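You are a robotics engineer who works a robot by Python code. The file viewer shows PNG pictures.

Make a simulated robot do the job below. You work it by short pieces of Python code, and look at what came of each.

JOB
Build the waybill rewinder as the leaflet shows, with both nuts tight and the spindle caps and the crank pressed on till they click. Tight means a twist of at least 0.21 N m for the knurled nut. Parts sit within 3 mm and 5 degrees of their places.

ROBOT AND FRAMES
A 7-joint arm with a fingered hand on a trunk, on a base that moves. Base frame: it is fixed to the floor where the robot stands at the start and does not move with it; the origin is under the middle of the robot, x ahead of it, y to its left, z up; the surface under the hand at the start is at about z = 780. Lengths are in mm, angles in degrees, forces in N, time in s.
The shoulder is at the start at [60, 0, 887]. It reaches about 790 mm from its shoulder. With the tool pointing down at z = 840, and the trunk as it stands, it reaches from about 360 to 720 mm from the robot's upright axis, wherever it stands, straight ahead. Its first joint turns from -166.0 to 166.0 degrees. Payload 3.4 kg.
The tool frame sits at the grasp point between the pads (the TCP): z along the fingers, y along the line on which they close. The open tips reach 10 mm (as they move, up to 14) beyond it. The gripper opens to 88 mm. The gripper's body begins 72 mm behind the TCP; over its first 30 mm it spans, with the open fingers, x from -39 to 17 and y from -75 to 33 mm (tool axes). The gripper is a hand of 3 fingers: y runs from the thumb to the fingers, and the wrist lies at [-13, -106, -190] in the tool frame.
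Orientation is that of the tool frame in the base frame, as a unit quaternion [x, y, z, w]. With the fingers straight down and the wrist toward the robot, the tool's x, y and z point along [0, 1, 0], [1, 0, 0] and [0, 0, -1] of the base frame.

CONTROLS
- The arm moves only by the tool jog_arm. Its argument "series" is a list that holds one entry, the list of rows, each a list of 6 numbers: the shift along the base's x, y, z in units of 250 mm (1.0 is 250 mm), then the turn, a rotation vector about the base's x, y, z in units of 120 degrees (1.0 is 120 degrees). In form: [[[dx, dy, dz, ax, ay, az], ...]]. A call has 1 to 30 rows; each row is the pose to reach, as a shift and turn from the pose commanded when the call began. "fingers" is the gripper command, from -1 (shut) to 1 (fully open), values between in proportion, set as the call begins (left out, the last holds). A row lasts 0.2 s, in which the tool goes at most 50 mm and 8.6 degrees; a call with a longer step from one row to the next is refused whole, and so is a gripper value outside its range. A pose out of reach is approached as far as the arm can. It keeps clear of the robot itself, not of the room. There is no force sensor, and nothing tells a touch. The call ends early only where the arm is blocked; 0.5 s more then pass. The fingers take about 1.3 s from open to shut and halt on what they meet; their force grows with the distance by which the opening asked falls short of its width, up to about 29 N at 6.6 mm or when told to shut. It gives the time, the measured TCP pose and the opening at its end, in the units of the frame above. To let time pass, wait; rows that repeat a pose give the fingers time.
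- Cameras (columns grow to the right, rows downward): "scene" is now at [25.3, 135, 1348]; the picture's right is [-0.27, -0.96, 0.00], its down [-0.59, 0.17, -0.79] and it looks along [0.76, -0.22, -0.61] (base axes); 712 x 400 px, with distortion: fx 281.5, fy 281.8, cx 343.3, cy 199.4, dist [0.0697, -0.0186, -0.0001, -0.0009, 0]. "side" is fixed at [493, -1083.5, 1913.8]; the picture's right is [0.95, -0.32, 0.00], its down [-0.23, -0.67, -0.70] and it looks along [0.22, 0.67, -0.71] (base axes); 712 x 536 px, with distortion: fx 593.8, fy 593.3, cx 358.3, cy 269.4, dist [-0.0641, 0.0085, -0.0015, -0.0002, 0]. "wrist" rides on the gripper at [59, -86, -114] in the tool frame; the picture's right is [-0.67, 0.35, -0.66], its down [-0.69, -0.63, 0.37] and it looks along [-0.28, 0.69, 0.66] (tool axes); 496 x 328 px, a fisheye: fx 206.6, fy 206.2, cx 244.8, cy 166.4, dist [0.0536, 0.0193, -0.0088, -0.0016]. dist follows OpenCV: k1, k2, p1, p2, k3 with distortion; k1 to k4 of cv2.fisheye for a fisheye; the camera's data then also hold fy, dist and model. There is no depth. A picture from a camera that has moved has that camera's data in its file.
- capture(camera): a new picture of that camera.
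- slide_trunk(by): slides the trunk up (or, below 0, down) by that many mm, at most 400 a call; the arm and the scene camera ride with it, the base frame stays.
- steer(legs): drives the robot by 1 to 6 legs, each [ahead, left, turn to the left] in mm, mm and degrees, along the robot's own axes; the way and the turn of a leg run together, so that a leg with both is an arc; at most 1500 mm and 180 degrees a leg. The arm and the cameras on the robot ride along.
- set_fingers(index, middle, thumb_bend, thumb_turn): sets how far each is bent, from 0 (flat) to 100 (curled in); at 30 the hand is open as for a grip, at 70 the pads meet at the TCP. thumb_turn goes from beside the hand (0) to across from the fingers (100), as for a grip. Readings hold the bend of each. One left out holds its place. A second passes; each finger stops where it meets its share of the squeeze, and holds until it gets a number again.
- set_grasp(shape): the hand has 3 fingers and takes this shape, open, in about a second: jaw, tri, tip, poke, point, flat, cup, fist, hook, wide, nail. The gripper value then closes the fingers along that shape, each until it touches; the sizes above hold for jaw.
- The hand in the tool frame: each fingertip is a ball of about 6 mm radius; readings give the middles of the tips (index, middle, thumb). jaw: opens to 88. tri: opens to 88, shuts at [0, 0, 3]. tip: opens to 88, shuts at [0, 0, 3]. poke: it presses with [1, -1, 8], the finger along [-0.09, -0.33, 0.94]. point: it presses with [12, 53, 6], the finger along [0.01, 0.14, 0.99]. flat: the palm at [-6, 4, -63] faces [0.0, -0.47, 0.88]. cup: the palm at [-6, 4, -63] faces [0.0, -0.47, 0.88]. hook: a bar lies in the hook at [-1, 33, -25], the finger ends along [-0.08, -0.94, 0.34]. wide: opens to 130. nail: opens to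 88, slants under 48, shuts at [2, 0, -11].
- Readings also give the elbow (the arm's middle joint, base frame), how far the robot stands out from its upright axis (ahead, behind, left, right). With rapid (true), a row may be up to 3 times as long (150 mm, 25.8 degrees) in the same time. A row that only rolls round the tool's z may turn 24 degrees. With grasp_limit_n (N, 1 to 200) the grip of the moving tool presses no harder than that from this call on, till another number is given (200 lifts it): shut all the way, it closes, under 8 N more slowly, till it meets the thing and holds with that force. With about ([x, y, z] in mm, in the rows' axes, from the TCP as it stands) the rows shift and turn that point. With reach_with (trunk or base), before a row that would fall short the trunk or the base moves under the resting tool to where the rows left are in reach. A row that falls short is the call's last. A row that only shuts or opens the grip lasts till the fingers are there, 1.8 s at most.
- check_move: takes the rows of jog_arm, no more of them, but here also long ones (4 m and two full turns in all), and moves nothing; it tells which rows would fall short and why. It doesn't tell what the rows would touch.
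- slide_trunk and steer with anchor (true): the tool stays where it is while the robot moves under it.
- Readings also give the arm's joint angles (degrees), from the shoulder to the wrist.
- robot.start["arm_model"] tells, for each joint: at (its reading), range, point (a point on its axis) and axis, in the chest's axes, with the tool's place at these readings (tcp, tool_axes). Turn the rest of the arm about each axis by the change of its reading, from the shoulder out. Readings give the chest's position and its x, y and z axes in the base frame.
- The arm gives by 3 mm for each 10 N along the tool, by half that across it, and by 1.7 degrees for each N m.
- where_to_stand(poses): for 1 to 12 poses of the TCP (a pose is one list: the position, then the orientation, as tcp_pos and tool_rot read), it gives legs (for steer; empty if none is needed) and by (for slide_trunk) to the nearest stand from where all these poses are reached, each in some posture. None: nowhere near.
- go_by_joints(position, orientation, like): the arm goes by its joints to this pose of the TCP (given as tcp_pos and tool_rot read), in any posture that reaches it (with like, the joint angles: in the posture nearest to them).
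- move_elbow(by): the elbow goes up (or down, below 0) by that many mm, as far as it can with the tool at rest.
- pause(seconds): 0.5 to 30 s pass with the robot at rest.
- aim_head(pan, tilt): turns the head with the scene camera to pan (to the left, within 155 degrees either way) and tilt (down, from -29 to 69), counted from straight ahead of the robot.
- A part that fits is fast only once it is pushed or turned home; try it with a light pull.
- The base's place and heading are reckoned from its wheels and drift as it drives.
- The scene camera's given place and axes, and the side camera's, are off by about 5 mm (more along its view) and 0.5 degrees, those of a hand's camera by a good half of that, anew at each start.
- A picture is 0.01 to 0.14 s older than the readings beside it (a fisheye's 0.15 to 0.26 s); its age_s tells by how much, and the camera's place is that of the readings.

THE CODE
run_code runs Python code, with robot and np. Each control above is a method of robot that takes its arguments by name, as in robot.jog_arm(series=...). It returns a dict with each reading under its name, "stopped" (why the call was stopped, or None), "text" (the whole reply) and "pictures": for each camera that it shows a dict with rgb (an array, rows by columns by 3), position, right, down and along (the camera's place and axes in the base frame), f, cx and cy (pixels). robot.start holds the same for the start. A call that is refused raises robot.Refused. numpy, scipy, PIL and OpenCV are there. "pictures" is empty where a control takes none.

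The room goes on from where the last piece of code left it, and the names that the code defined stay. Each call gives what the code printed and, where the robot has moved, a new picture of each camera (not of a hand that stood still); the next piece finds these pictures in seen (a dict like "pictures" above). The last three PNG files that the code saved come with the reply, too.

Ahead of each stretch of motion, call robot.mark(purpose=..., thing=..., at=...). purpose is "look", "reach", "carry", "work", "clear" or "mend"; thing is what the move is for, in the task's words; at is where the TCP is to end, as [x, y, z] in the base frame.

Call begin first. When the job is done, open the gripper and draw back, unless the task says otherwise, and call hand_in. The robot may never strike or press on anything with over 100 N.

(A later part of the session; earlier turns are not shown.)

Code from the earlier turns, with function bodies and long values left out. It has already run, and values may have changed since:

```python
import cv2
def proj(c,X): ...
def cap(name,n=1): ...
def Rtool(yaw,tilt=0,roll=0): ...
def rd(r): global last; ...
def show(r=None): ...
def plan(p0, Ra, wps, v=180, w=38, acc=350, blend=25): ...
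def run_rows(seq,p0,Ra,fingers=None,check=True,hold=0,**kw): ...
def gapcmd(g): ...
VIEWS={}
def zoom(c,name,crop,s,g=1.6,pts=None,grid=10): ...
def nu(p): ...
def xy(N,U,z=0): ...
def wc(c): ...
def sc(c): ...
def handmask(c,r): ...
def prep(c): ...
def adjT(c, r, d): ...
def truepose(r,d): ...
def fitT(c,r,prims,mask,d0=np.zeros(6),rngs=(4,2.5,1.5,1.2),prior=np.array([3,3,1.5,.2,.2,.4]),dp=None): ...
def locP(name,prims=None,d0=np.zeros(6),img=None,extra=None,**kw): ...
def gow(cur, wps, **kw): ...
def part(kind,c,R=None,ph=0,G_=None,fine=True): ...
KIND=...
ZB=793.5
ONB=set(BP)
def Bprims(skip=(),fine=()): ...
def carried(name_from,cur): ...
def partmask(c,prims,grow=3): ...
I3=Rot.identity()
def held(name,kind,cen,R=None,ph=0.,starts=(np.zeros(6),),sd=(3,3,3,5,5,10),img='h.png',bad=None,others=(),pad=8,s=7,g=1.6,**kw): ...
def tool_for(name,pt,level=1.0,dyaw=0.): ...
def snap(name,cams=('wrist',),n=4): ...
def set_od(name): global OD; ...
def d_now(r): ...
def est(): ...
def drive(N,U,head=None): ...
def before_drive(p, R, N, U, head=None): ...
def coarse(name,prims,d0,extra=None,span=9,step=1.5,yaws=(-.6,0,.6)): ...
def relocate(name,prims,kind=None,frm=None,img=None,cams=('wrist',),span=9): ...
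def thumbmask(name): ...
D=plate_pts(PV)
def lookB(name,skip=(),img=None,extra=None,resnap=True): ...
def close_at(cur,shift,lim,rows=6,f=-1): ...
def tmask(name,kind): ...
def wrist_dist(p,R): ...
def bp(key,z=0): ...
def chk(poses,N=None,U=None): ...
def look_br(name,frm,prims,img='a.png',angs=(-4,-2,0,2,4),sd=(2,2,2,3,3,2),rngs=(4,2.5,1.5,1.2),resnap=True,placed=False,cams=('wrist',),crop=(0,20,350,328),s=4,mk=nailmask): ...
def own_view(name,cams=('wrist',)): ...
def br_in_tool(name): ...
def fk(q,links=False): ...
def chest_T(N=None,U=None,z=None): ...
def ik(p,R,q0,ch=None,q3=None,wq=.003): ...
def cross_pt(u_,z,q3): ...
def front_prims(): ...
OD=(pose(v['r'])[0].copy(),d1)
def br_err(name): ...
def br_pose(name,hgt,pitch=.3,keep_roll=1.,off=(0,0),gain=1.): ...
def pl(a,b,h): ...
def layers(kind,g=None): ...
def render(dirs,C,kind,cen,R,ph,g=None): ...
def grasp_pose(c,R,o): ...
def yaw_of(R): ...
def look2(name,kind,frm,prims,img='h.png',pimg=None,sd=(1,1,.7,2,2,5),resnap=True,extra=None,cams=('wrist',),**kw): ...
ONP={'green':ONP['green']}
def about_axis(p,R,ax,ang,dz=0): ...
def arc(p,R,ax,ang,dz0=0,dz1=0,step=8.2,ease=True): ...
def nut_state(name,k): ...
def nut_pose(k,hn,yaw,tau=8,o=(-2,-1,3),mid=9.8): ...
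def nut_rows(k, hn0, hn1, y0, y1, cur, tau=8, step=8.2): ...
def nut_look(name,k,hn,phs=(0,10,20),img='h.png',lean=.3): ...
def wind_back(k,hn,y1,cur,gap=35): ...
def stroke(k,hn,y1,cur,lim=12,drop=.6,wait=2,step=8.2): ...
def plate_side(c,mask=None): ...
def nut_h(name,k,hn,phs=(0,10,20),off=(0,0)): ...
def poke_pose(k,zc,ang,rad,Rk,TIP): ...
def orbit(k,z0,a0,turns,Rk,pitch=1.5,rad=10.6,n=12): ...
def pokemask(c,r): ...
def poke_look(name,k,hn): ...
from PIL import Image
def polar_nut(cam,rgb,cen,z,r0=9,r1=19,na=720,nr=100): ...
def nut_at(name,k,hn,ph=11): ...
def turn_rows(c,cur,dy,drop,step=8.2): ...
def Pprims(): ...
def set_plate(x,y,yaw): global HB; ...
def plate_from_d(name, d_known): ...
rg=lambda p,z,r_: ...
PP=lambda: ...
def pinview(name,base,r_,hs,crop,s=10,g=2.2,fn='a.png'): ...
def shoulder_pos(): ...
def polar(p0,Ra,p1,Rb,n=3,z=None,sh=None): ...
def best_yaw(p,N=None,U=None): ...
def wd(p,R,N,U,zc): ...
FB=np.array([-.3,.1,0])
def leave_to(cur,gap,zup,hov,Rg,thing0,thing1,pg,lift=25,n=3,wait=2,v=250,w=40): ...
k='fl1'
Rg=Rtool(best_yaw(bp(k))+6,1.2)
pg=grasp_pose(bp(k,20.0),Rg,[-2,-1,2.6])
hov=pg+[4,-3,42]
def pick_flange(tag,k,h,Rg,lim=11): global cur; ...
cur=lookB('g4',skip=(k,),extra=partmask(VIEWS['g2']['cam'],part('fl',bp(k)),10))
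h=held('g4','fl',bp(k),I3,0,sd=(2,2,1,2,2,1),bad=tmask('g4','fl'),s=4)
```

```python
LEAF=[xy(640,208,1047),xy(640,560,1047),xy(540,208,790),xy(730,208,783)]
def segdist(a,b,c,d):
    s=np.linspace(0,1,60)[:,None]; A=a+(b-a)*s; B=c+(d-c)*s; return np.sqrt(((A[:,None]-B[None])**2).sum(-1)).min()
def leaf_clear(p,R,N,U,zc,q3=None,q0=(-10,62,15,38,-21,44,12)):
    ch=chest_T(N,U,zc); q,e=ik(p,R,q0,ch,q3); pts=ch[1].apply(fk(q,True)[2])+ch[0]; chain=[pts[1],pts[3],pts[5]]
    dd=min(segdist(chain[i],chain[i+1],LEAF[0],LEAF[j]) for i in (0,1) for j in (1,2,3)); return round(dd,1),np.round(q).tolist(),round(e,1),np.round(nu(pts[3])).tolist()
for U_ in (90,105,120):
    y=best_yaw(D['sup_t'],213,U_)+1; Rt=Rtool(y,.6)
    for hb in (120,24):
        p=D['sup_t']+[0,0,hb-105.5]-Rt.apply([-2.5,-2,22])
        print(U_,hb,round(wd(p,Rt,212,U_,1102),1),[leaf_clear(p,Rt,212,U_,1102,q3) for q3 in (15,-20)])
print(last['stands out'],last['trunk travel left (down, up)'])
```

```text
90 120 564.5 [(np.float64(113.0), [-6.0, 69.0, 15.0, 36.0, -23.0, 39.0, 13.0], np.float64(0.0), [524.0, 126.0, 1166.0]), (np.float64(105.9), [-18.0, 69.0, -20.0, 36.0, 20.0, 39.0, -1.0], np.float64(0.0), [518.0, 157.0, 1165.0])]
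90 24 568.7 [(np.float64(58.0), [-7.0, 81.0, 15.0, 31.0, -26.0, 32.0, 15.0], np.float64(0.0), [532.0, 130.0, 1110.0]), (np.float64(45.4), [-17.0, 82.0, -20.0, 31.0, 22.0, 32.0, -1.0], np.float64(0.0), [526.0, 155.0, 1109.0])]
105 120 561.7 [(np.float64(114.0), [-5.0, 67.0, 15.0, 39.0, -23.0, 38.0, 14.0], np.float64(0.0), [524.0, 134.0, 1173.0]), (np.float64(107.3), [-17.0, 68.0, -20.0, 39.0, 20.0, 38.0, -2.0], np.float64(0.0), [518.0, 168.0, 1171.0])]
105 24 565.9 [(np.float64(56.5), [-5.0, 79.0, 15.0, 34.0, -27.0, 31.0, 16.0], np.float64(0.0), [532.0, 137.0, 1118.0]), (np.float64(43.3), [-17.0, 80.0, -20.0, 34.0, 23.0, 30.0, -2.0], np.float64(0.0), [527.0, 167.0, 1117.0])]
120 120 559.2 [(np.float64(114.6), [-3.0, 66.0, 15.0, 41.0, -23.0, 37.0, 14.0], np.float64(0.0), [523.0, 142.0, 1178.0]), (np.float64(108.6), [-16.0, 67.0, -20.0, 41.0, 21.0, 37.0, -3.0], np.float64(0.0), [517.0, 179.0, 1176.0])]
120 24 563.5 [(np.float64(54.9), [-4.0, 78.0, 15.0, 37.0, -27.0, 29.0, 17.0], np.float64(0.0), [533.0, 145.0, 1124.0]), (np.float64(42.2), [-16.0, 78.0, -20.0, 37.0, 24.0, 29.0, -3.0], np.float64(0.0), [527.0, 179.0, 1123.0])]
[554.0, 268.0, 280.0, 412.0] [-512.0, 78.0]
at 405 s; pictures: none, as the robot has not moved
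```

```python
for zc in (1102,1114):
  for U_ in (90,115,140):
    for dy in (0,10,18):
        y=best_yaw(D['sup_t'],213,U_)+dy; Rt=Rtool(y,.8)
        p=D['sup_t']+[0,0,25-105.5]-Rt.apply([-2.5,-2,22])
        print(zc,U_,dy,round(y,1),round(wd(p,Rt,213,U_,zc),1),[float(leaf_clear(p,Rt,213,U_,zc,q3)[0]) for q3 in (25,10,-15)])
c=sc(cap('side',8)); zoom(c,'a.png',(130,60,260,230),6,1.5,[(proj(c,np.array(LEAF)),(255,0,0))])
```

```text
1102 90 0 18.7 566.9 [62.2, 57.6, 48.1]
1102 90 10 28.7 568.9 [71.5, 66.8, 57.3]
1102 90 18 36.7 573.2 [74.0, 70.7, 64.4]
1102 115 0 16.6 562.4 [59.5, 55.2, 45.9]
1102 115 10 26.6 564.4 [68.2, 63.1, 52.5]
1102 115 18 34.6 568.7 [72.0, 67.2, 57.3]
1102 140 0 14.5 558.8 [56.3, 53.0, 46.0]
1102 140 10 24.5 560.8 [63.9, 59.3, 49.5]
1102 140 18 32.5 565.1 [67.6, 62.6, 52.2]
1114 90 0 18.7 568.6 [61.7, 57.7, 49.2]
1114 90 10 28.7 570.6 [70.5, 66.5, 58.3]
1114 90 18 36.7 574.8 [70.2, 68.5, 65.3]
1114 115 0 16.6 564.1 [59.9, 56.0, 47.5]
1114 115 10 26.6 566.1 [68.2, 63.6, 53.8]
1114 115 18 34.6 570.4 [71.1, 66.9, 58.3]
1114 140 0 14.5 560.5 [57.2, 54.3, 47.8]
1114 140 10 24.5 562.5 [64.4, 60.2, 51.1]
1114 140 18 32.5 566.8 [67.5, 63.1, 53.5]
at 405 s; pictures: a.png
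```

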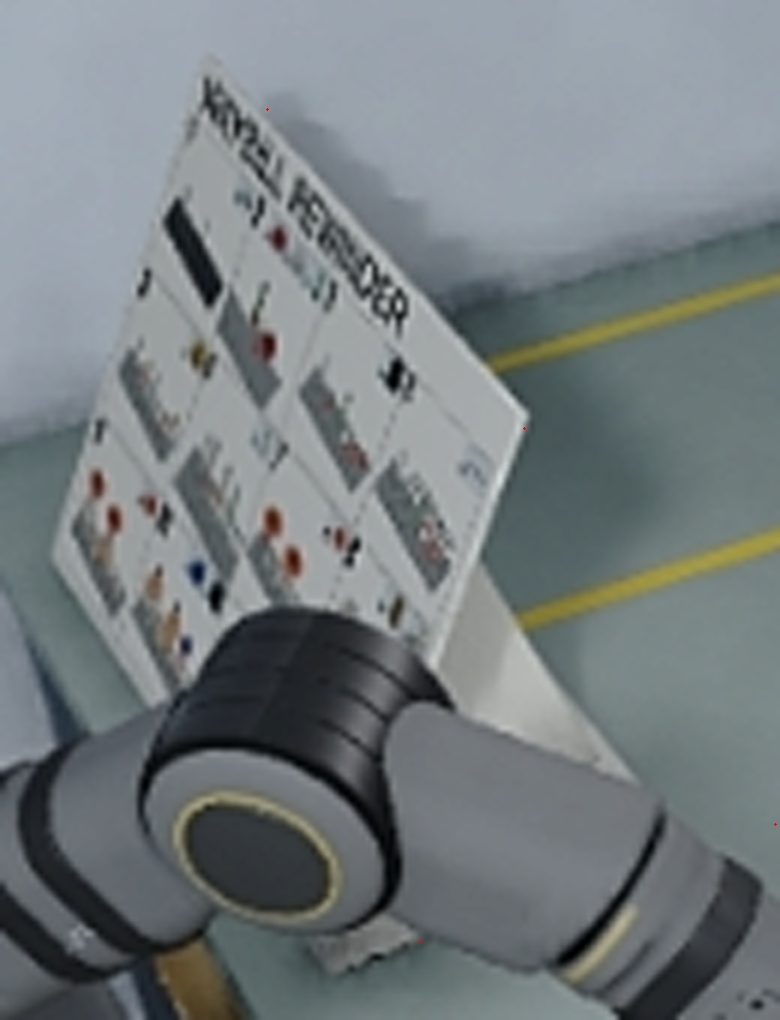

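```python
ONB.discard(k); U_=105
y=best_yaw(D['sup_t'],213,U_)+11; Rt=Rtool(y,0.8); o_=VIEWS['g4']['inhand'][0]; tg=D['sup_t']+[0,0,16]-Rt.apply(o_)
robot.mark(purpose='carry',thing='flange for the supply spindle',at=[float(x) for x in tg-[0,0,97]])
z0=last['tcp_pos'][2]
r=rd(robot.slide_trunk(by=58)); show(r); cur=(cur[0]+[0,0,r['tcp_pos'][2]-z0],cur[1]); print(cur[0],last['fingertips'])
pb,Rb=before_drive(tg+[-5,3,0],Rt,215,U_); up=cur[0]+[0,0,40]
r=gow(cur,polar(up+[0,0,15],cur[1],pb,Rb,4)+[(pb,Rb)],v=250,w=36,blend=40)
r=drive(215,U_); show(r)
def PP():
    L=Pprims()+[part('rol',*ONP[k])[0] for k in ('rol1','rol2') if k in ONP]
    return L
cur=relocate('g5',PP(),'fl','g4',img='g.png')
h=held('g5','fl',*carried('g4',cur),sd=(1,1,1,2,2,1),bad=tmask('g5','fl'),s=4); print(h[0]-D['sup_t'],last['fingertips'],nu(np.array(last['elbow'])+OD[1][:3]))
```

```text
t 406.0 tcp [789.8, -201.2, 871.9] rot [0.839, 0.544, 0.005, 0.012] gap 27.7 bend [59.0, 58.0, 55.0, 100.0] 
  q [45.4, 49.6, 6.7, 82.3, -13.3, 10.1, 7.4] base [201.6, 39.2, 13.8] chest [202.7, 34.7, 1095.8] stopped None
[ 796.1 -213.3  874. ] [[6.1, 17.0, 3.0], [-10.2, 18.5, 3.8], [0.1, -24.9, 2.7]]
rows 15 t 410.1 tcp [874.6, 326.2, 935.7] moved-asked [1.  0.4 0.3] gap 27.9 q [-1.6, 69.6, 20.8, 34.4, -17.4, 39.8, -3.3]
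drove [-0.8, 117.8] 0.0 -> nu [215.5 104.9] 12.73 t 411.6 None
t 411.6 tcp [844.3, 441.6, 937.0] rot [0.506, 0.863, 0.006, 0.003] gap 27.0 bend [59.0, 57.0, 56.0, 100.0] 
  q [-2.2, 70.5, 20.6, 32.4, -17.5, 41.3, -3.4] base [171.2, 146.6, 13.8] chest [174.5, 150.8, 1095.1] stopped None
g5 d [14.41, -17.49, 0.88, 0.19, 0.03, -0.65] sd [0.21, 0.29, 0.39, 0.14, 0.08, 0.11] n 164 rms 0.23 true [859.46, 424.66, 937.9]
  drift [-4.34, -4.52, 0.69, 0.14, 0.03, 0.43]
  base [211.3  95.9] 13.16
g5 fl cost 1779 c [857.58, 422.08, 915.8] lean [1.03, -1.9] ph 0.0 | in tool [-1.45, -3.19, 22.06] axis [-1.96, 0.8] sd [0.07, 0.05, 0.1, 0.15, 0.17, 0.0]
[ 0.2 -0.5 16.4] [[5.3, 18.9, 3.1], [-9.8, 19.4, 4.2], [-0.7, -24.5, 3.0]] [ 528.6  116.1 1155. ]
at 412 s; pictures: scene, wrist, side, g.png, h.png
```

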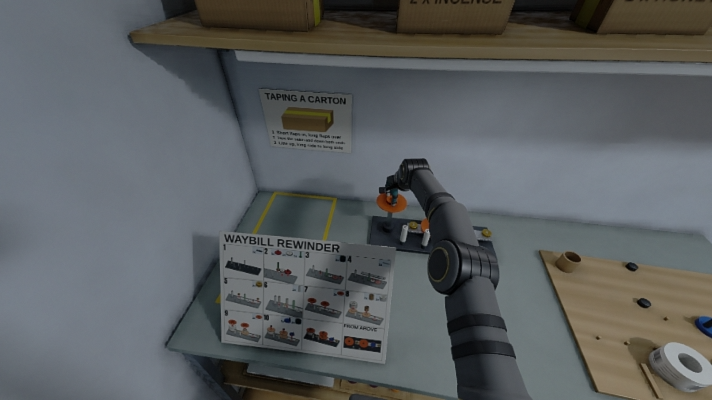

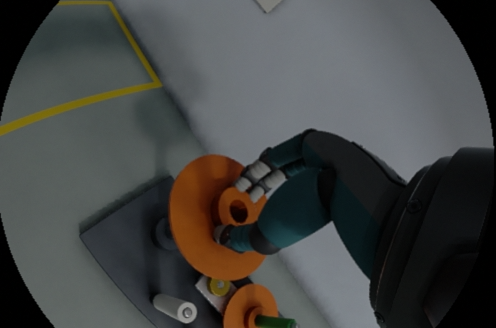

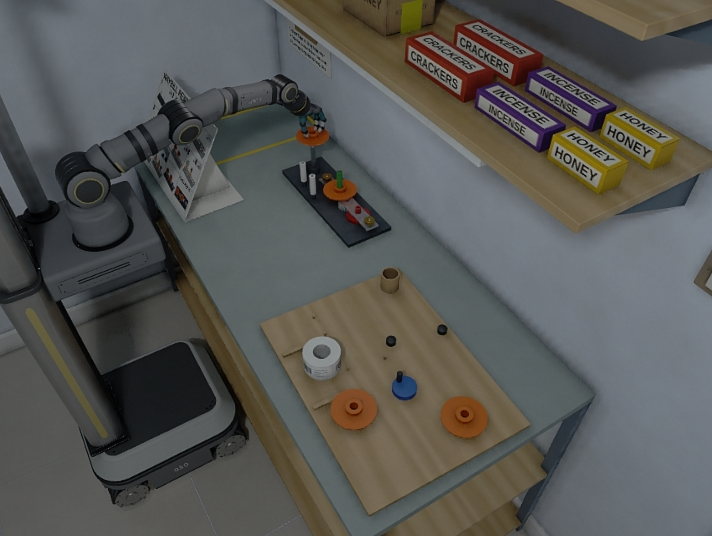

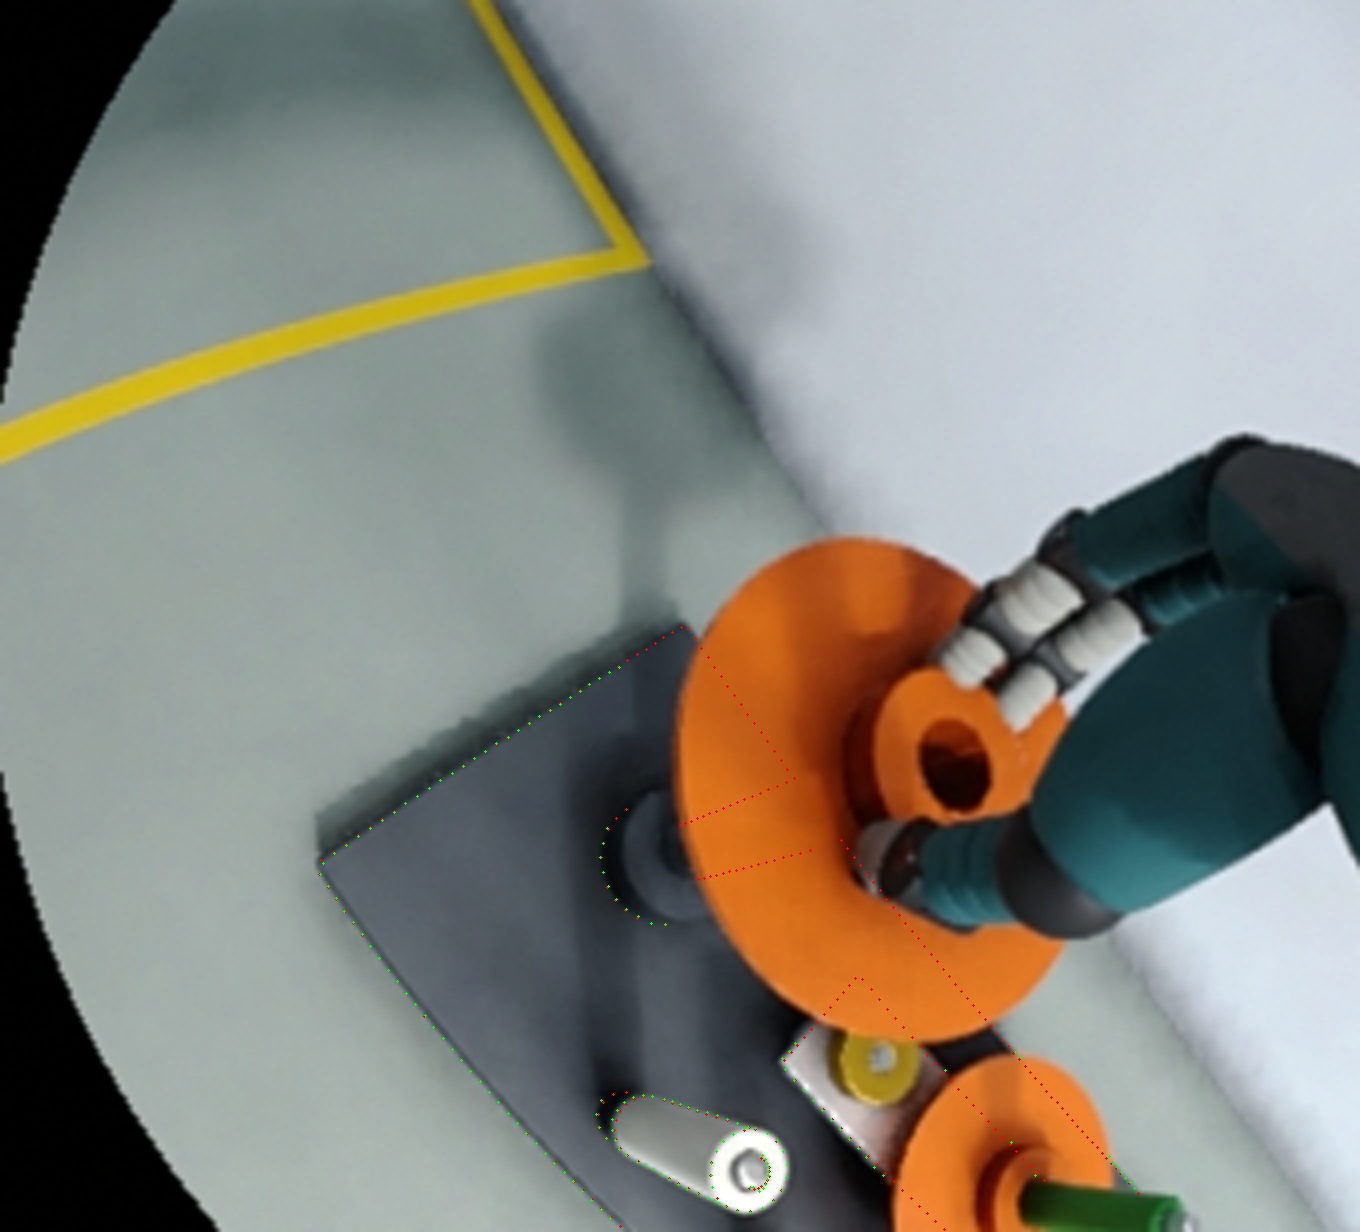

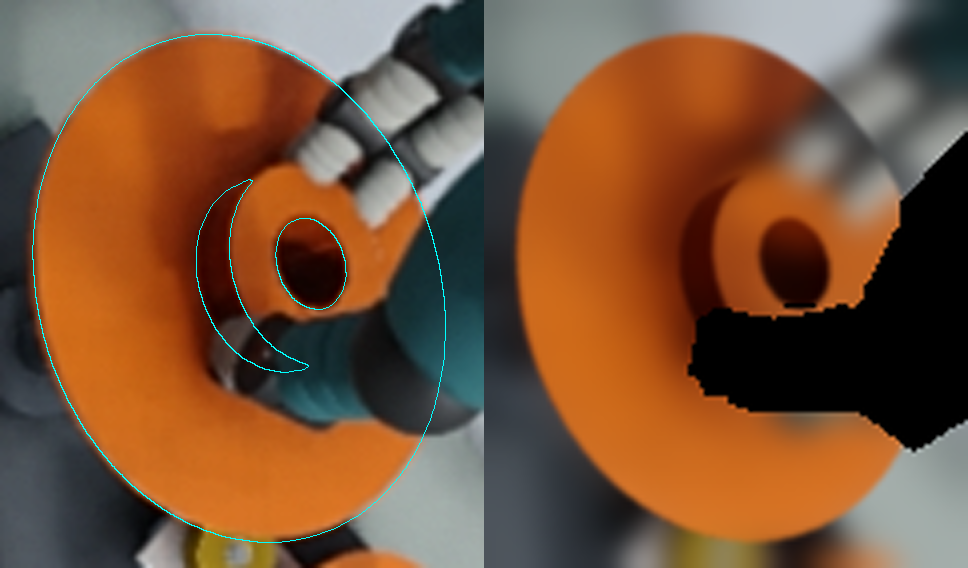

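```python
D['sup_b']=D['sup_t']-[0,0,105.5]
tg,Rt=tool_for('g5',D['sup_t']+[0,0,2.5],level=.7)
print(wrist_dist(tg-[0,0,83],Rt),chk([(tg,Rt),(tg-[0,0,83],Rt)]).split('\n')[0])
r=gow(cur,[(tg,Rt)],v=60,hold=1)
cur=look2('g6','fl','g5',PP(),sd=(.7,.7,.5,1.5,1.5,1),s=4,img=None); h=VIEWS['g6']['held']; e=h[0]-D['sup_t']; print(e,last['fingertips'],last['finger_gap'])
assert np.hypot(*e[:2])<3
tg,Rt=tool_for('g6',D['sup_b']+FB+[0,-.5,97.3],level=.5)
r=gow(cur,[(tg,Rt)],v=30,hold=1)
cur=look2('g7','fl','g6',PP(),sd=(.7,.7,.5,1.5,1.5,1),s=4,pimg='g.png'); h=VIEWS['g7']['held']; print(h[0]-D['sup_b'],last['fingertips'],last['finger_gap'])
```

```text
569.3490518124469 every row is in reach
rows 3 t 412.6 tcp [843.5, 442.4, 921.8] moved-asked [-0.3 -0.2 -1.3] gap 26.5 q [-3.0, 70.7, 18.9, 34.5, -18.7, 38.6, -2.0]
g6 d [14.65, -15.1, 2.26, 0.04, 0.0, -0.62] sd [0.31, 0.31, 0.62, 0.12, 0.12, 0.11] n 86 rms 0.13 true [857.9, 427.74, 924.58]
g6 fl cost 1800 c [855.89, 425.34, 902.4] lean [0.25, -0.97] ph 0.0 | in tool [-0.58, -3.29, 22.14] axis [-2.4, 0.7] sd [0.06, 0.06, 0.09, 0.16, 0.16, 0.0]
[-1.4  2.8  3. ] [[5.3, 18.9, 3.1], [-9.8, 19.4, 4.2], [0.4, -23.8, 2.7]] 26.5
Traceback (most recent call last):
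  File "code213", line 6, in <module>
    assert np.hypot(*e[:2])<3
           ^^^^^^^^^^^^^^^^^^
AssertionError
at 413 s; pictures: scene, wrist, side
```

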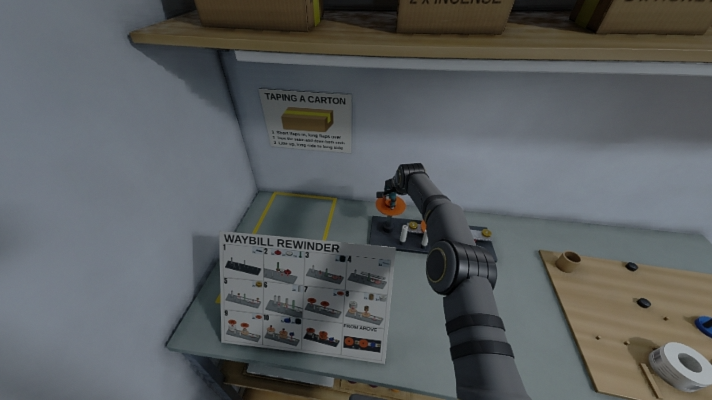

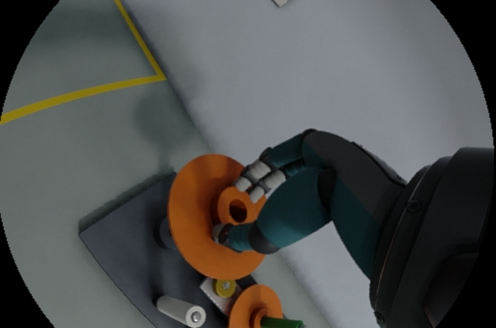

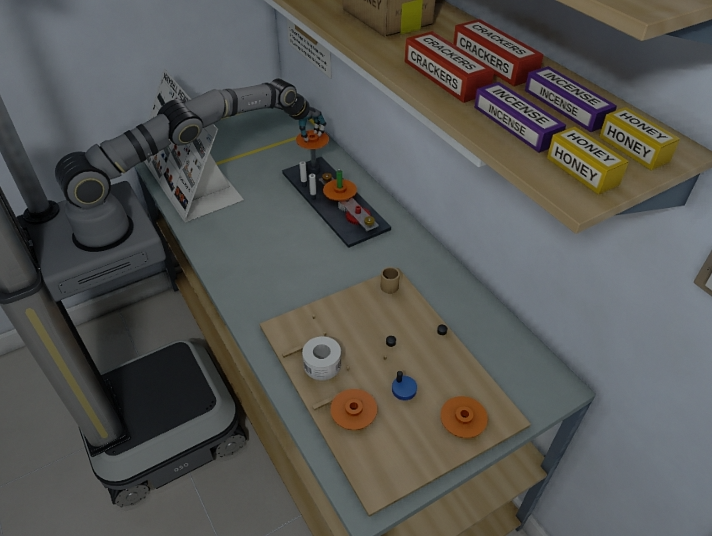

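```python
def Aprims(skip=()):
    L=Pprims()
    for k_,h_ in ONP.items():
        if k_=='green' or k_ in skip: continue
        P_=part(KIND[k_],*h_)
        if KIND[k_]=='rol': P_=P_[:1]
        L+=P_
    return L
def look3(name,kind,frm,img='h.png',pimg=None,sd=(.7,.7,.5,1.5,1.5,1),resnap=True,skip=(),far=False,**kw):
    if resnap: snap(name)
    v=VIEWS[name]; d0=d_now(v['r']); c=adjT(wc(v['wrist']),v['r'],d0); ex=None
    if kind: ex=partmask(c,part(kind,*carried(frm,truepose(v['r'],d0))),5)
    if far: d0=coarse(name,Aprims(skip),d0,ex,9)
    cur=locP(name,Aprims(skip),d0,extra=ex,img=pimg,rngs=(4,2.5,1.5,1.2),prior=np.array([3,3,1.5,.12,.12,.6 if far else .3])); set_od(name)
    if kind:
        kw.setdefault('bad',tmask(name,kind) if kind in('fl','nut','crank') else thumbmask(name)); held(name,kind,*carried(frm,cur),img=img,sd=sd,**kw)
    return cur
cur=look3('g6','fl','g5',resnap=False,pimg='g.png',img=None); h=VIEWS['g6']['held']; print(h[0]-D['sup_t'])
```

```text
g6 d [15.3, -15.67, 1.08, 0.26, 0.22, -0.7] sd [0.16, 0.17, 0.23, 0.08, 0.07, 0.07] n 218 rms 0.28 true [858.55, 427.17, 923.39]
g6 fl cost 1800 c [856.46, 424.86, 901.18] lean [0.46, -1.23] ph 0.0 | in tool [-0.58, -3.28, 22.18] axis [-2.44, 0.68] sd [0.06, 0.06, 0.09, 0.15, 0.16, 0.0]
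[-0.9  2.3  1.7]
at 413 s; pictures: g.png
```

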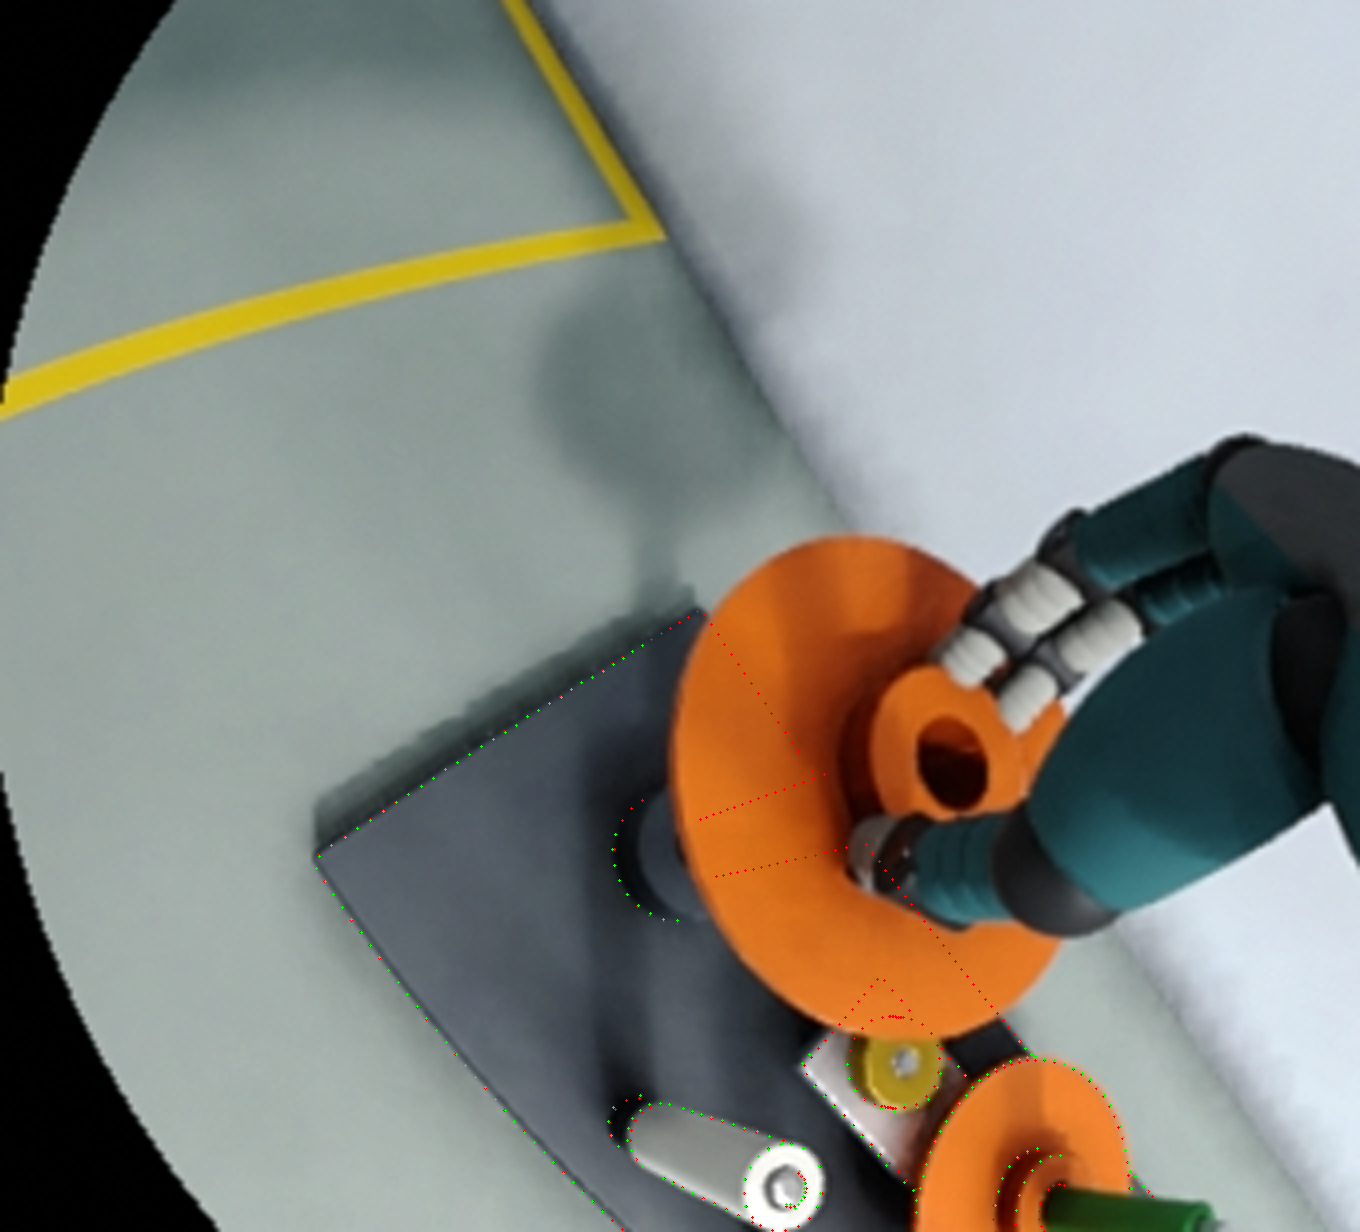

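```python
tg,Rt=tool_for('g6',D['sup_b']+FB+[0,-.4,97.0],level=.5)
r=gow(cur,[(tg+[0,0,8],Rt),(tg,Rt)],v=25,blend=2,hold=1)
cur=look3('g7','fl','g6',s=4); h=VIEWS['g7']['held']; print(h[0]-D['sup_b'],last['fingertips'],last['finger_gap'])
```

```text
rows 3 t 413.5 tcp [844.7, 441.0, 914.0] moved-asked [0.7 1.  2.5] gap 26.5 q [-2.9, 71.2, 18.5, 35.0, -18.9, 37.5, -2.0]
g7 d [14.09, -16.58, 1.36, 0.2, 0.12, -0.7] sd [0.15, 0.16, 0.21, 0.07, 0.07, 0.07] n 218 rms 0.28 true [859.36, 424.47, 916.08]
g7 fl cost 1776 c [857.33, 421.94, 894.02] lean [0.12, -0.61] ph 0.0 | in tool [-0.53, -3.35, 22.04] axis [-2.46, 0.75] sd [0.07, 0.05, 0.09, 0.15, 0.16, 0.0]
[ -0.   -0.6 100.1] [[5.3, 18.9, 3.1], [-9.8, 19.4, 4.2], [0.4, -23.8, 2.7]] 26.5
at 414 s; pictures: scene, wrist, side, h.png
```

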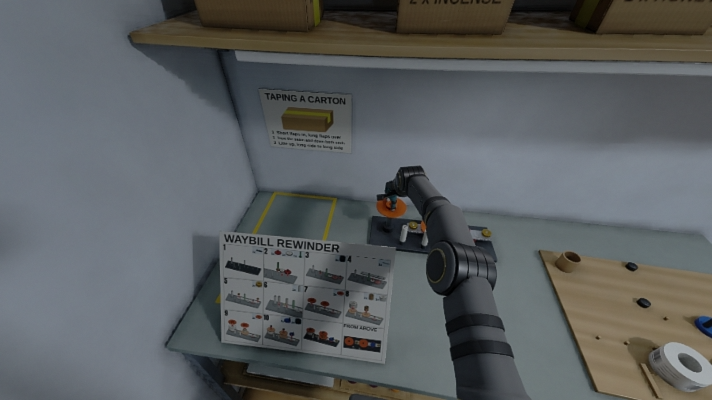

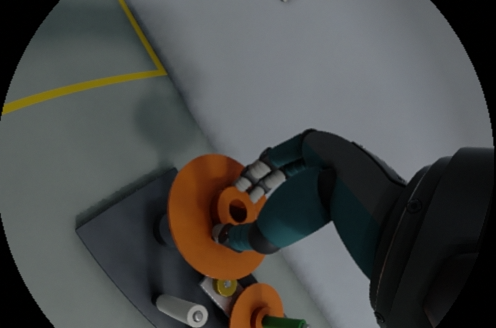

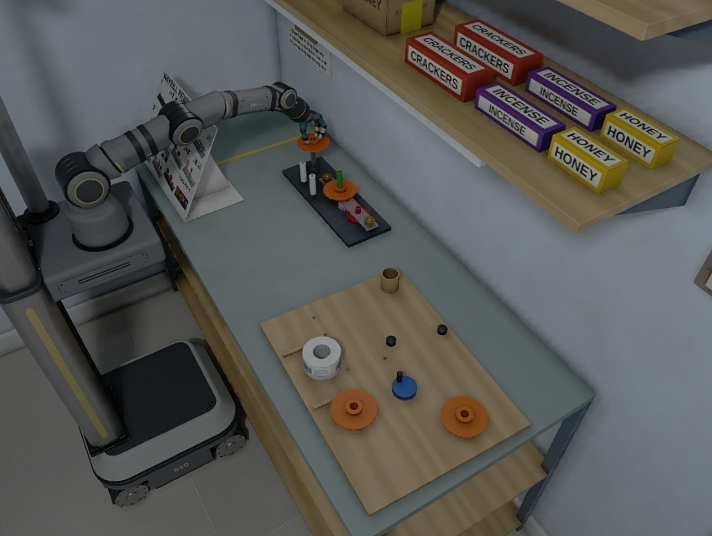

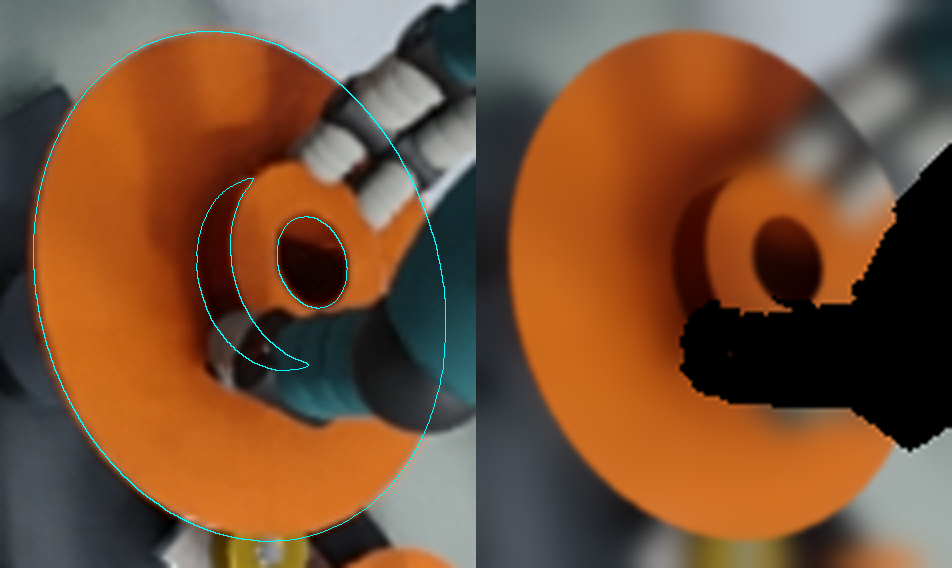

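```python
t2=cur[0]+[-.1,.3,-9]
r=gow(cur,[(t2,None)],v=14,hold=1)
cur=look3('g8','fl','g7',s=4,sd=(.7,.7,.6,2,2,1)); h=VIEWS['g8']['held']; print(h[0]-D['sup_b'],cur[0]-t2,last['fingertips'],last['finger_gap'])
```

```text
rows 4 t 414.6 tcp [844.8, 441.2, 913.8] moved-asked [ 0.2 -0.1  8.8] gap 27.0 q [-3.2, 72.3, 18.5, 33.2, -18.8, 38.2, -2.2]
g8 d [14.1, -16.54, 0.25, 0.17, 0.05, -0.69] sd [0.15, 0.16, 0.21, 0.08, 0.07, 0.07] n 217 rms 0.25 true [859.47, 424.68, 914.78]
g8 fl cost 1802 c [857.47, 422.17, 892.84] lean [0.06, -0.91] ph 0.0 | in tool [-0.54, -3.35, 21.91] axis [-2.7, 0.65] sd [0.07, 0.05, 0.09, 0.15, 0.17, 0.0]
[ 0.1 -0.4 98.9] [ 0.2 -0.1  7.7] [[5.2, 17.5, 3.1], [-9.8, 19.4, 4.2], [0.4, -23.8, 2.7]] 27.0
at 415 s; pictures: scene, wrist, side, h.png
```

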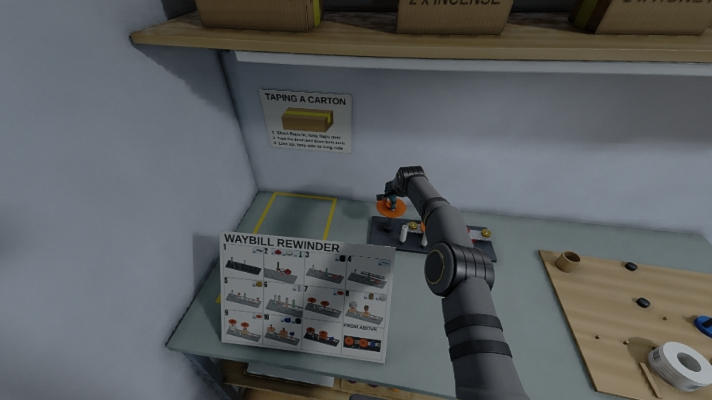

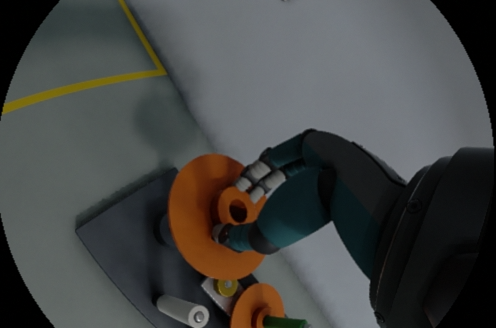

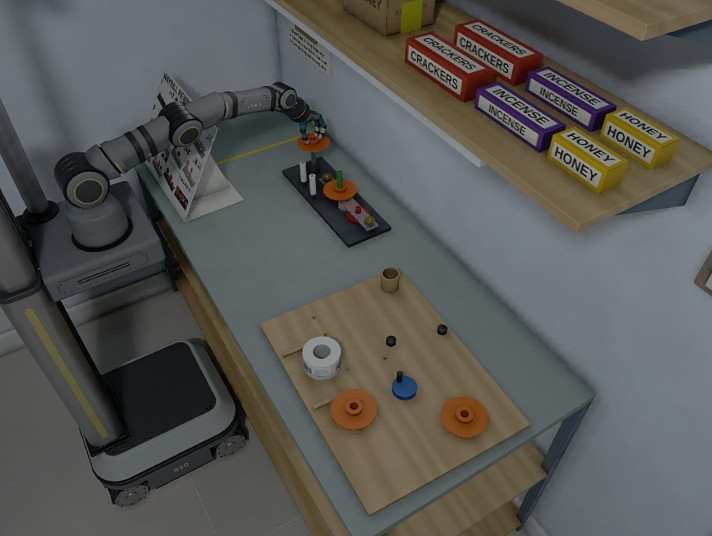

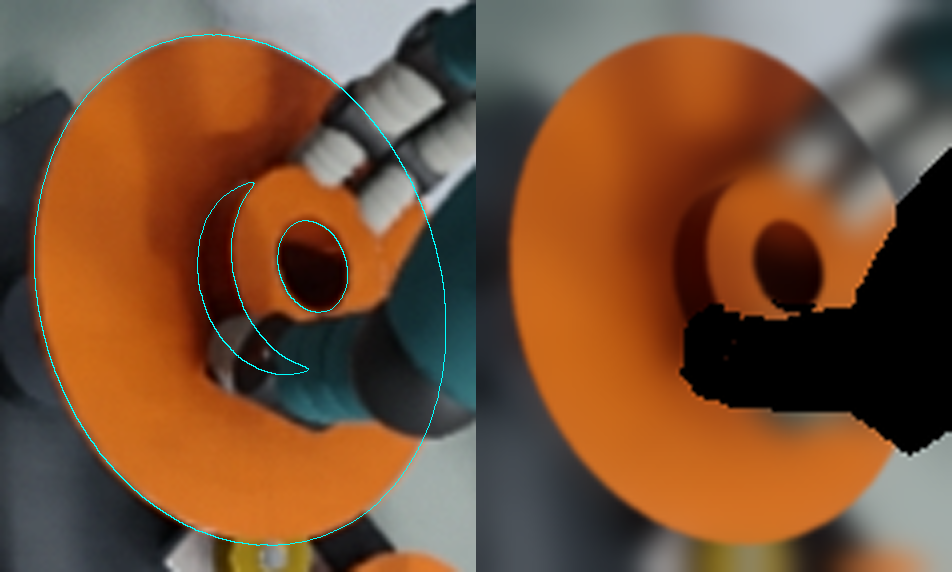

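```python
ims=[]
supb_old=np.array([859.57,413.22,793.94])
for nm,base in (('n23',supb_old),('n21',supb_old),('f8',D['sup_b']),('r7',D['sup_b'])):
    c=VIEWS[nm]['cam']; a=np.radians(np.arange(0,360,10)); rg=lambda z,r_:base+np.c_[r_*np.cos(a),r_*np.sin(a),np.full(len(a),z)]
    u=proj(c,base+[0,0,97]); hw=35 if nm=='n23' else 25; crop=(int(u[0])-hw,int(u[1])-hw,int(u[0])+hw,int(u[1])+hw)
    im=zoom(c,None,crop,int(700/(2*hw)),1.5,[(proj(c,rg(94,8.2)),(255,0,0)),(proj(c,rg(105.5,4)),(0,160,255)),(proj(c,rg(99,8.2)),(0,255,0))]); ims.append(cv2.resize(im,(700,700)))
Image.fromarray(np.vstack([np.hstack(ims[:2]),np.hstack(ims[2:])])).save('a.png')
```

```text
at 415 s; pictures: a.png
```

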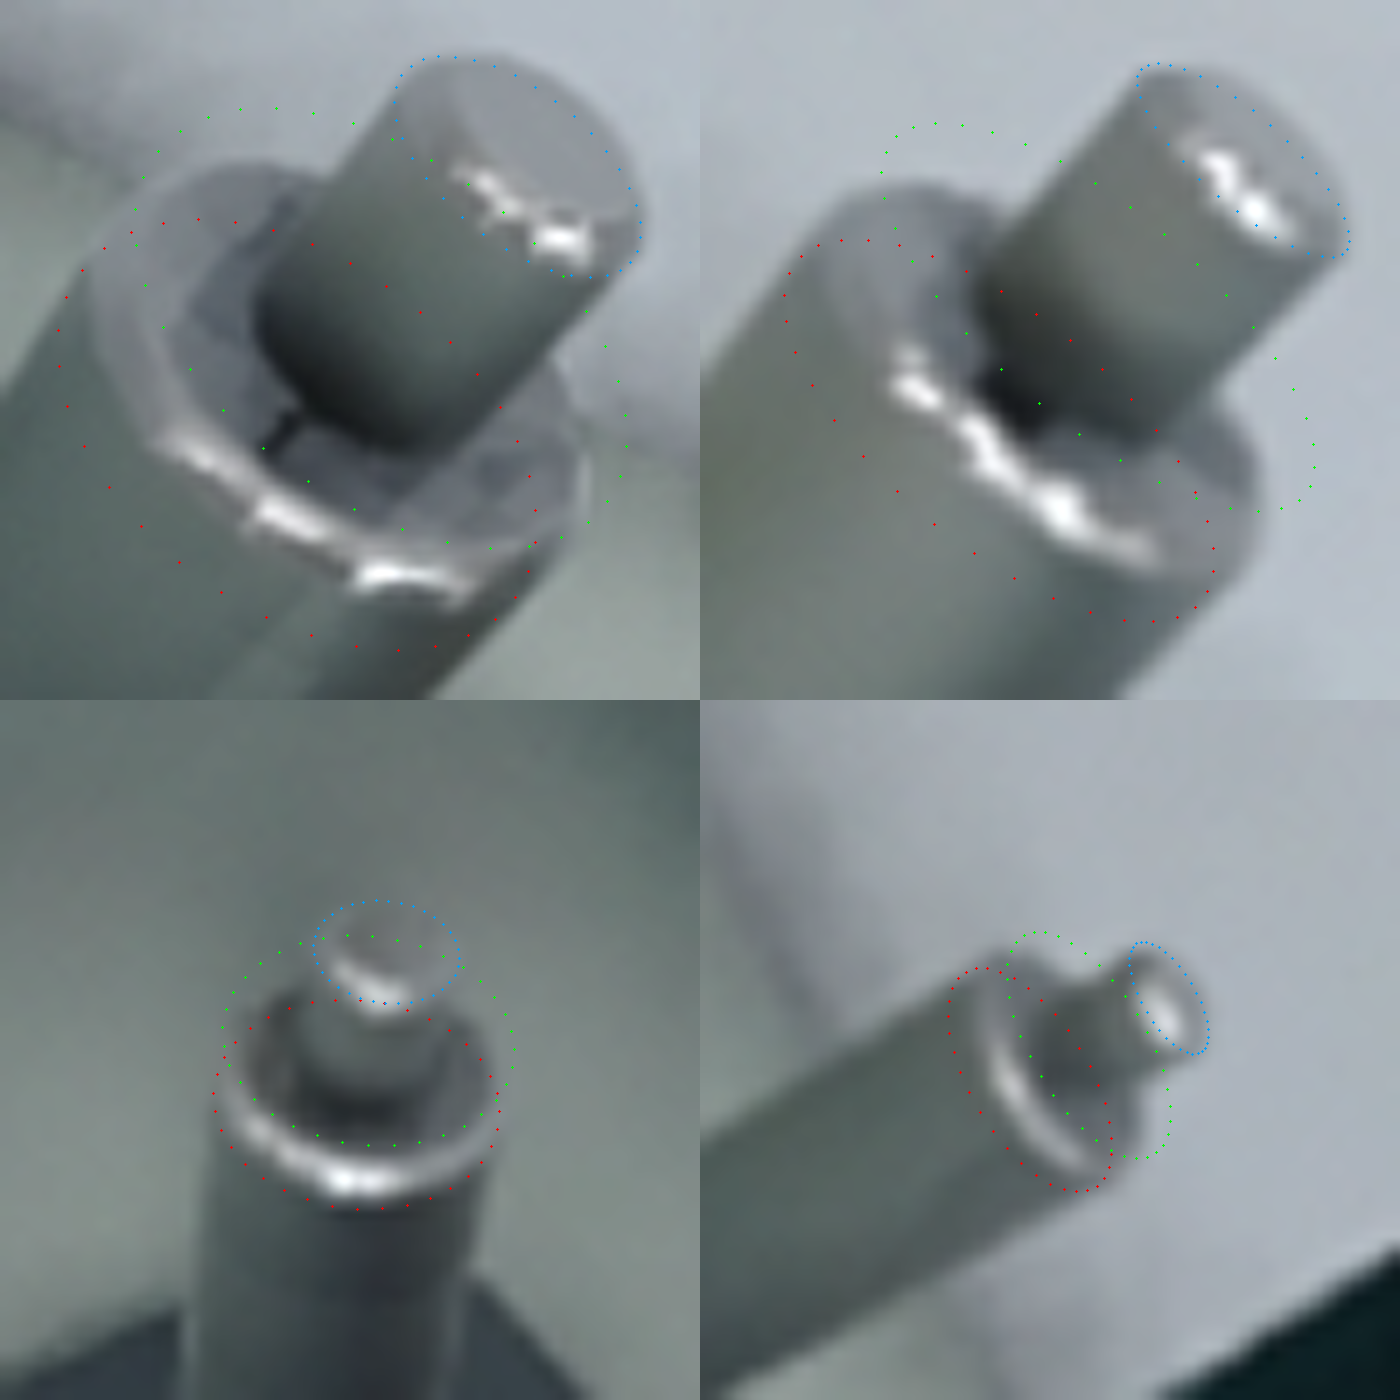

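```python
def refit_z(name,kind,frm,hb,base,prims):
    v=VIEWS[name]; c0=wc(prep(v['wrist'])); d=v['d'].copy(); cc=v['held'][0]; dz=(base[2]+hb)-cc[2]
    ex=partmask(v['cam'],part(kind,*v['held']),5)|handmask(c0,v['r']); d0=d.copy(); d0[2]+=dz; d0[3:5]=[.03,0.03]
    dd,m=fitT(c0,v['r'],prims,ex,d0,rngs=(3,2,1.5,1.2),prior=np.array([3,3,.02,.1,.1,.3]))
    tp=truepose(v['r'],dd); c_=tp[0]+tp[1].apply(v['inhand'][0]); print('  d',dd.round(2).tolist(),'rms %.2f'%m['rms'],'n',m['ok'].sum(),'offset',np.round(c_-base,2).tolist())
for hb in (98.9,97.8,96.8):
    print(hb)
    refit_z('g8','fl','g7',hb,D['sup_b'],Aprims())
    refit_z('g8','fl','g7',hb,D['sup_b'],Aprims(skip=('fl3',)))
    refit_z('g8','fl','g7',hb,D['sup_b'],Pprims())
```

```text
98.9
  d [14.11, -16.48, 0.25, 0.14, 0.07, -0.7] rms 0.25 n 216 offset [0.15, -0.35, 98.9]
  d [14.03, -16.29, 0.25, 0.08, 0.04, -0.59] rms 0.23 n 173 offset [0.09, -0.19, 98.9]
  d [14.19, -16.16, 0.25, 0.04, 0.1, -0.62] rms 0.22 n 114 offset [0.22, -0.07, 98.91]
97.8
  d [14.38, -16.78, -0.84, 0.03, 0.08, -0.61] rms 0.32 n 219 offset [0.41, -0.7, 97.81]
  d [14.24, -16.56, -0.84, 0.1, 0.09, -0.41] rms 0.29 n 171 offset [0.28, -0.46, 97.81]
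  d [14.29, -16.02, -0.85, 0.03, 0.12, -0.51] rms 0.20 n 109 offset [0.32, 0.06, 97.81]
96.8
  d [14.61, -17.33, -1.85, -0.06, 0.05, -0.53] rms 0.27 n 199 offset [0.66, -1.29, 96.81]
  d [14.48, -17.08, -1.85, 0.02, 0.07, -0.33] rms 0.29 n 161 offset [0.53, -1.01, 96.81]
  d [14.18, -15.72, -1.85, -0.01, 0.06, -0.44] rms 0.23 n 105 offset [0.23, 0.34, 96.81]
at 415 s; pictures: none, as the robot has not moved
```

```python
robot.mark(purpose='mend',thing='flange for the supply spindle',at=[float(x) for x in cur[0]-[0,0,3]])
c0_=cur[0]; zc=np.array([0,0,8.7]); cen=np.array([-.3,.7,0])
seq=[(c0_+zc*.6,cur[1]),(c0_+zc,cur[1]),(c0_+zc+cen*.6,cur[1]),(c0_+zc+cen*1.4,cur[1])]
r=run_rows(seq,*cur,hold=1)
cur=look3('g9','fl','g8',s=4,sd=(.7,.7,.6,2,2,1),img=None); h=VIEWS['g9']['held']; print(h[0]-D['sup_b'],last['fingertips'],last['finger_gap'])
```

```text
g9 d [14.22, -15.88, 0.4, 0.22, -0.0, -0.7] sd [0.15, 0.16, 0.21, 0.08, 0.07, 0.07] n 218 rms 0.29 true [858.41, 425.29, 911.96]
g9 fl cost 1789 c [856.2, 422.6, 890.0] lean [0.7, -0.86] ph 0.0 | in tool [-0.58, -3.41, 21.97] axis [-2.99, 0.7] sd [0.08, 0.06, 0.11, 0.16, 0.16, 0.0]
[-1.1  0.  96.1] [[5.2, 17.5, 3.1], [-9.8, 19.4, 4.2], [0.1, -24.3, 3.1]] 26.8
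at 416 s; pictures: scene, wrist, side
```

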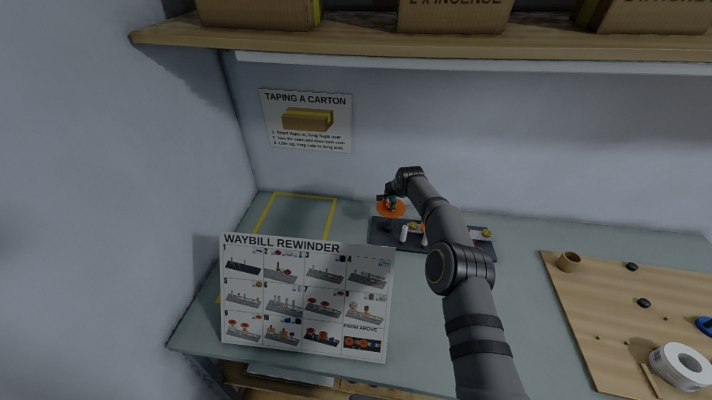

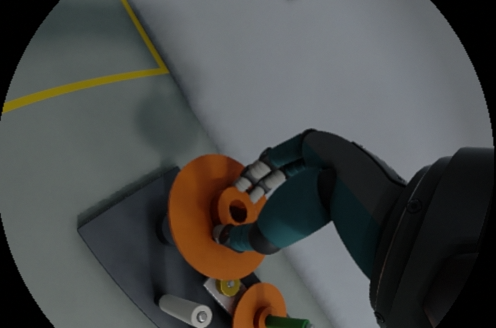

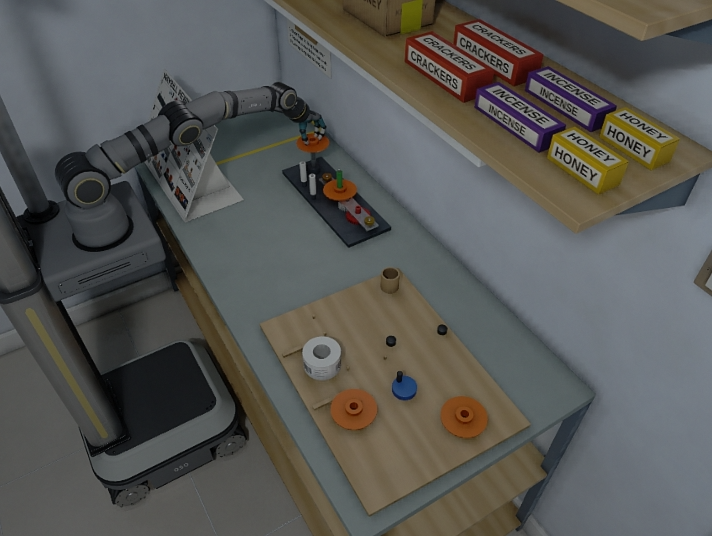

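```python
robot.mark(purpose='carry',thing='flange for the supply spindle',at=[float(x) for x in cur[0]-[0,0,71]])
t1,Rt=tool_for('g9',h[0]+[0.1,0,-8],level=.6); tg=t1+[0.2,0,25.5-(96.1-8)]
print(leaf_clear(tg,Rt,211.5,96,1096,16))
r=gow(cur,[(t1,Rt,25),(tg+[0,0,40],None,45),(tg+[0,0,10],None,70),(tg,None,30)],hold=1,blend=2)
cur=look3('g10','fl','g9',sd=(1,1,1,2,2,1),s=4); h=VIEWS['g10']['held']; print(h[0]-D['sup_b'],cur[0]-tg)
```

```text
(np.float64(61.3), [-5.0, 80.0, 16.0, 31.0, -19.0, 32.0, -1.0], np.float64(0.0), [532.0, 129.0, 1107.0])
rows 9 t 418.0 tcp [844.8, 441.6, 841.0] moved-asked [ 1.3 -0.3 -0.7] gap 27.3 q [-4.4, 80.6, 16.9, 30.9, -19.3, 31.9, -1.8]
g10 d [14.52, -15.88, 0.49, 0.19, 0.08, -0.82] sd [0.1, 0.11, 0.21, 0.09, 0.08, 0.06] n 166 rms 0.35 true [858.29, 426.43, 843.19]
g10 fl cost 1552 c [856.59, 423.56, 820.97] lean [-0.81, 0.86] ph 0.0 | in tool [-0.75, -3.25, 22.23] axis [-1.36, 0.69] sd [0.06, 0.05, 0.1, 0.17, 0.17, 0.0]
[-0.7  1.  27. ] [-0.3  0.9  1.8]
at 418 s; pictures: scene, wrist, side, h.png
```

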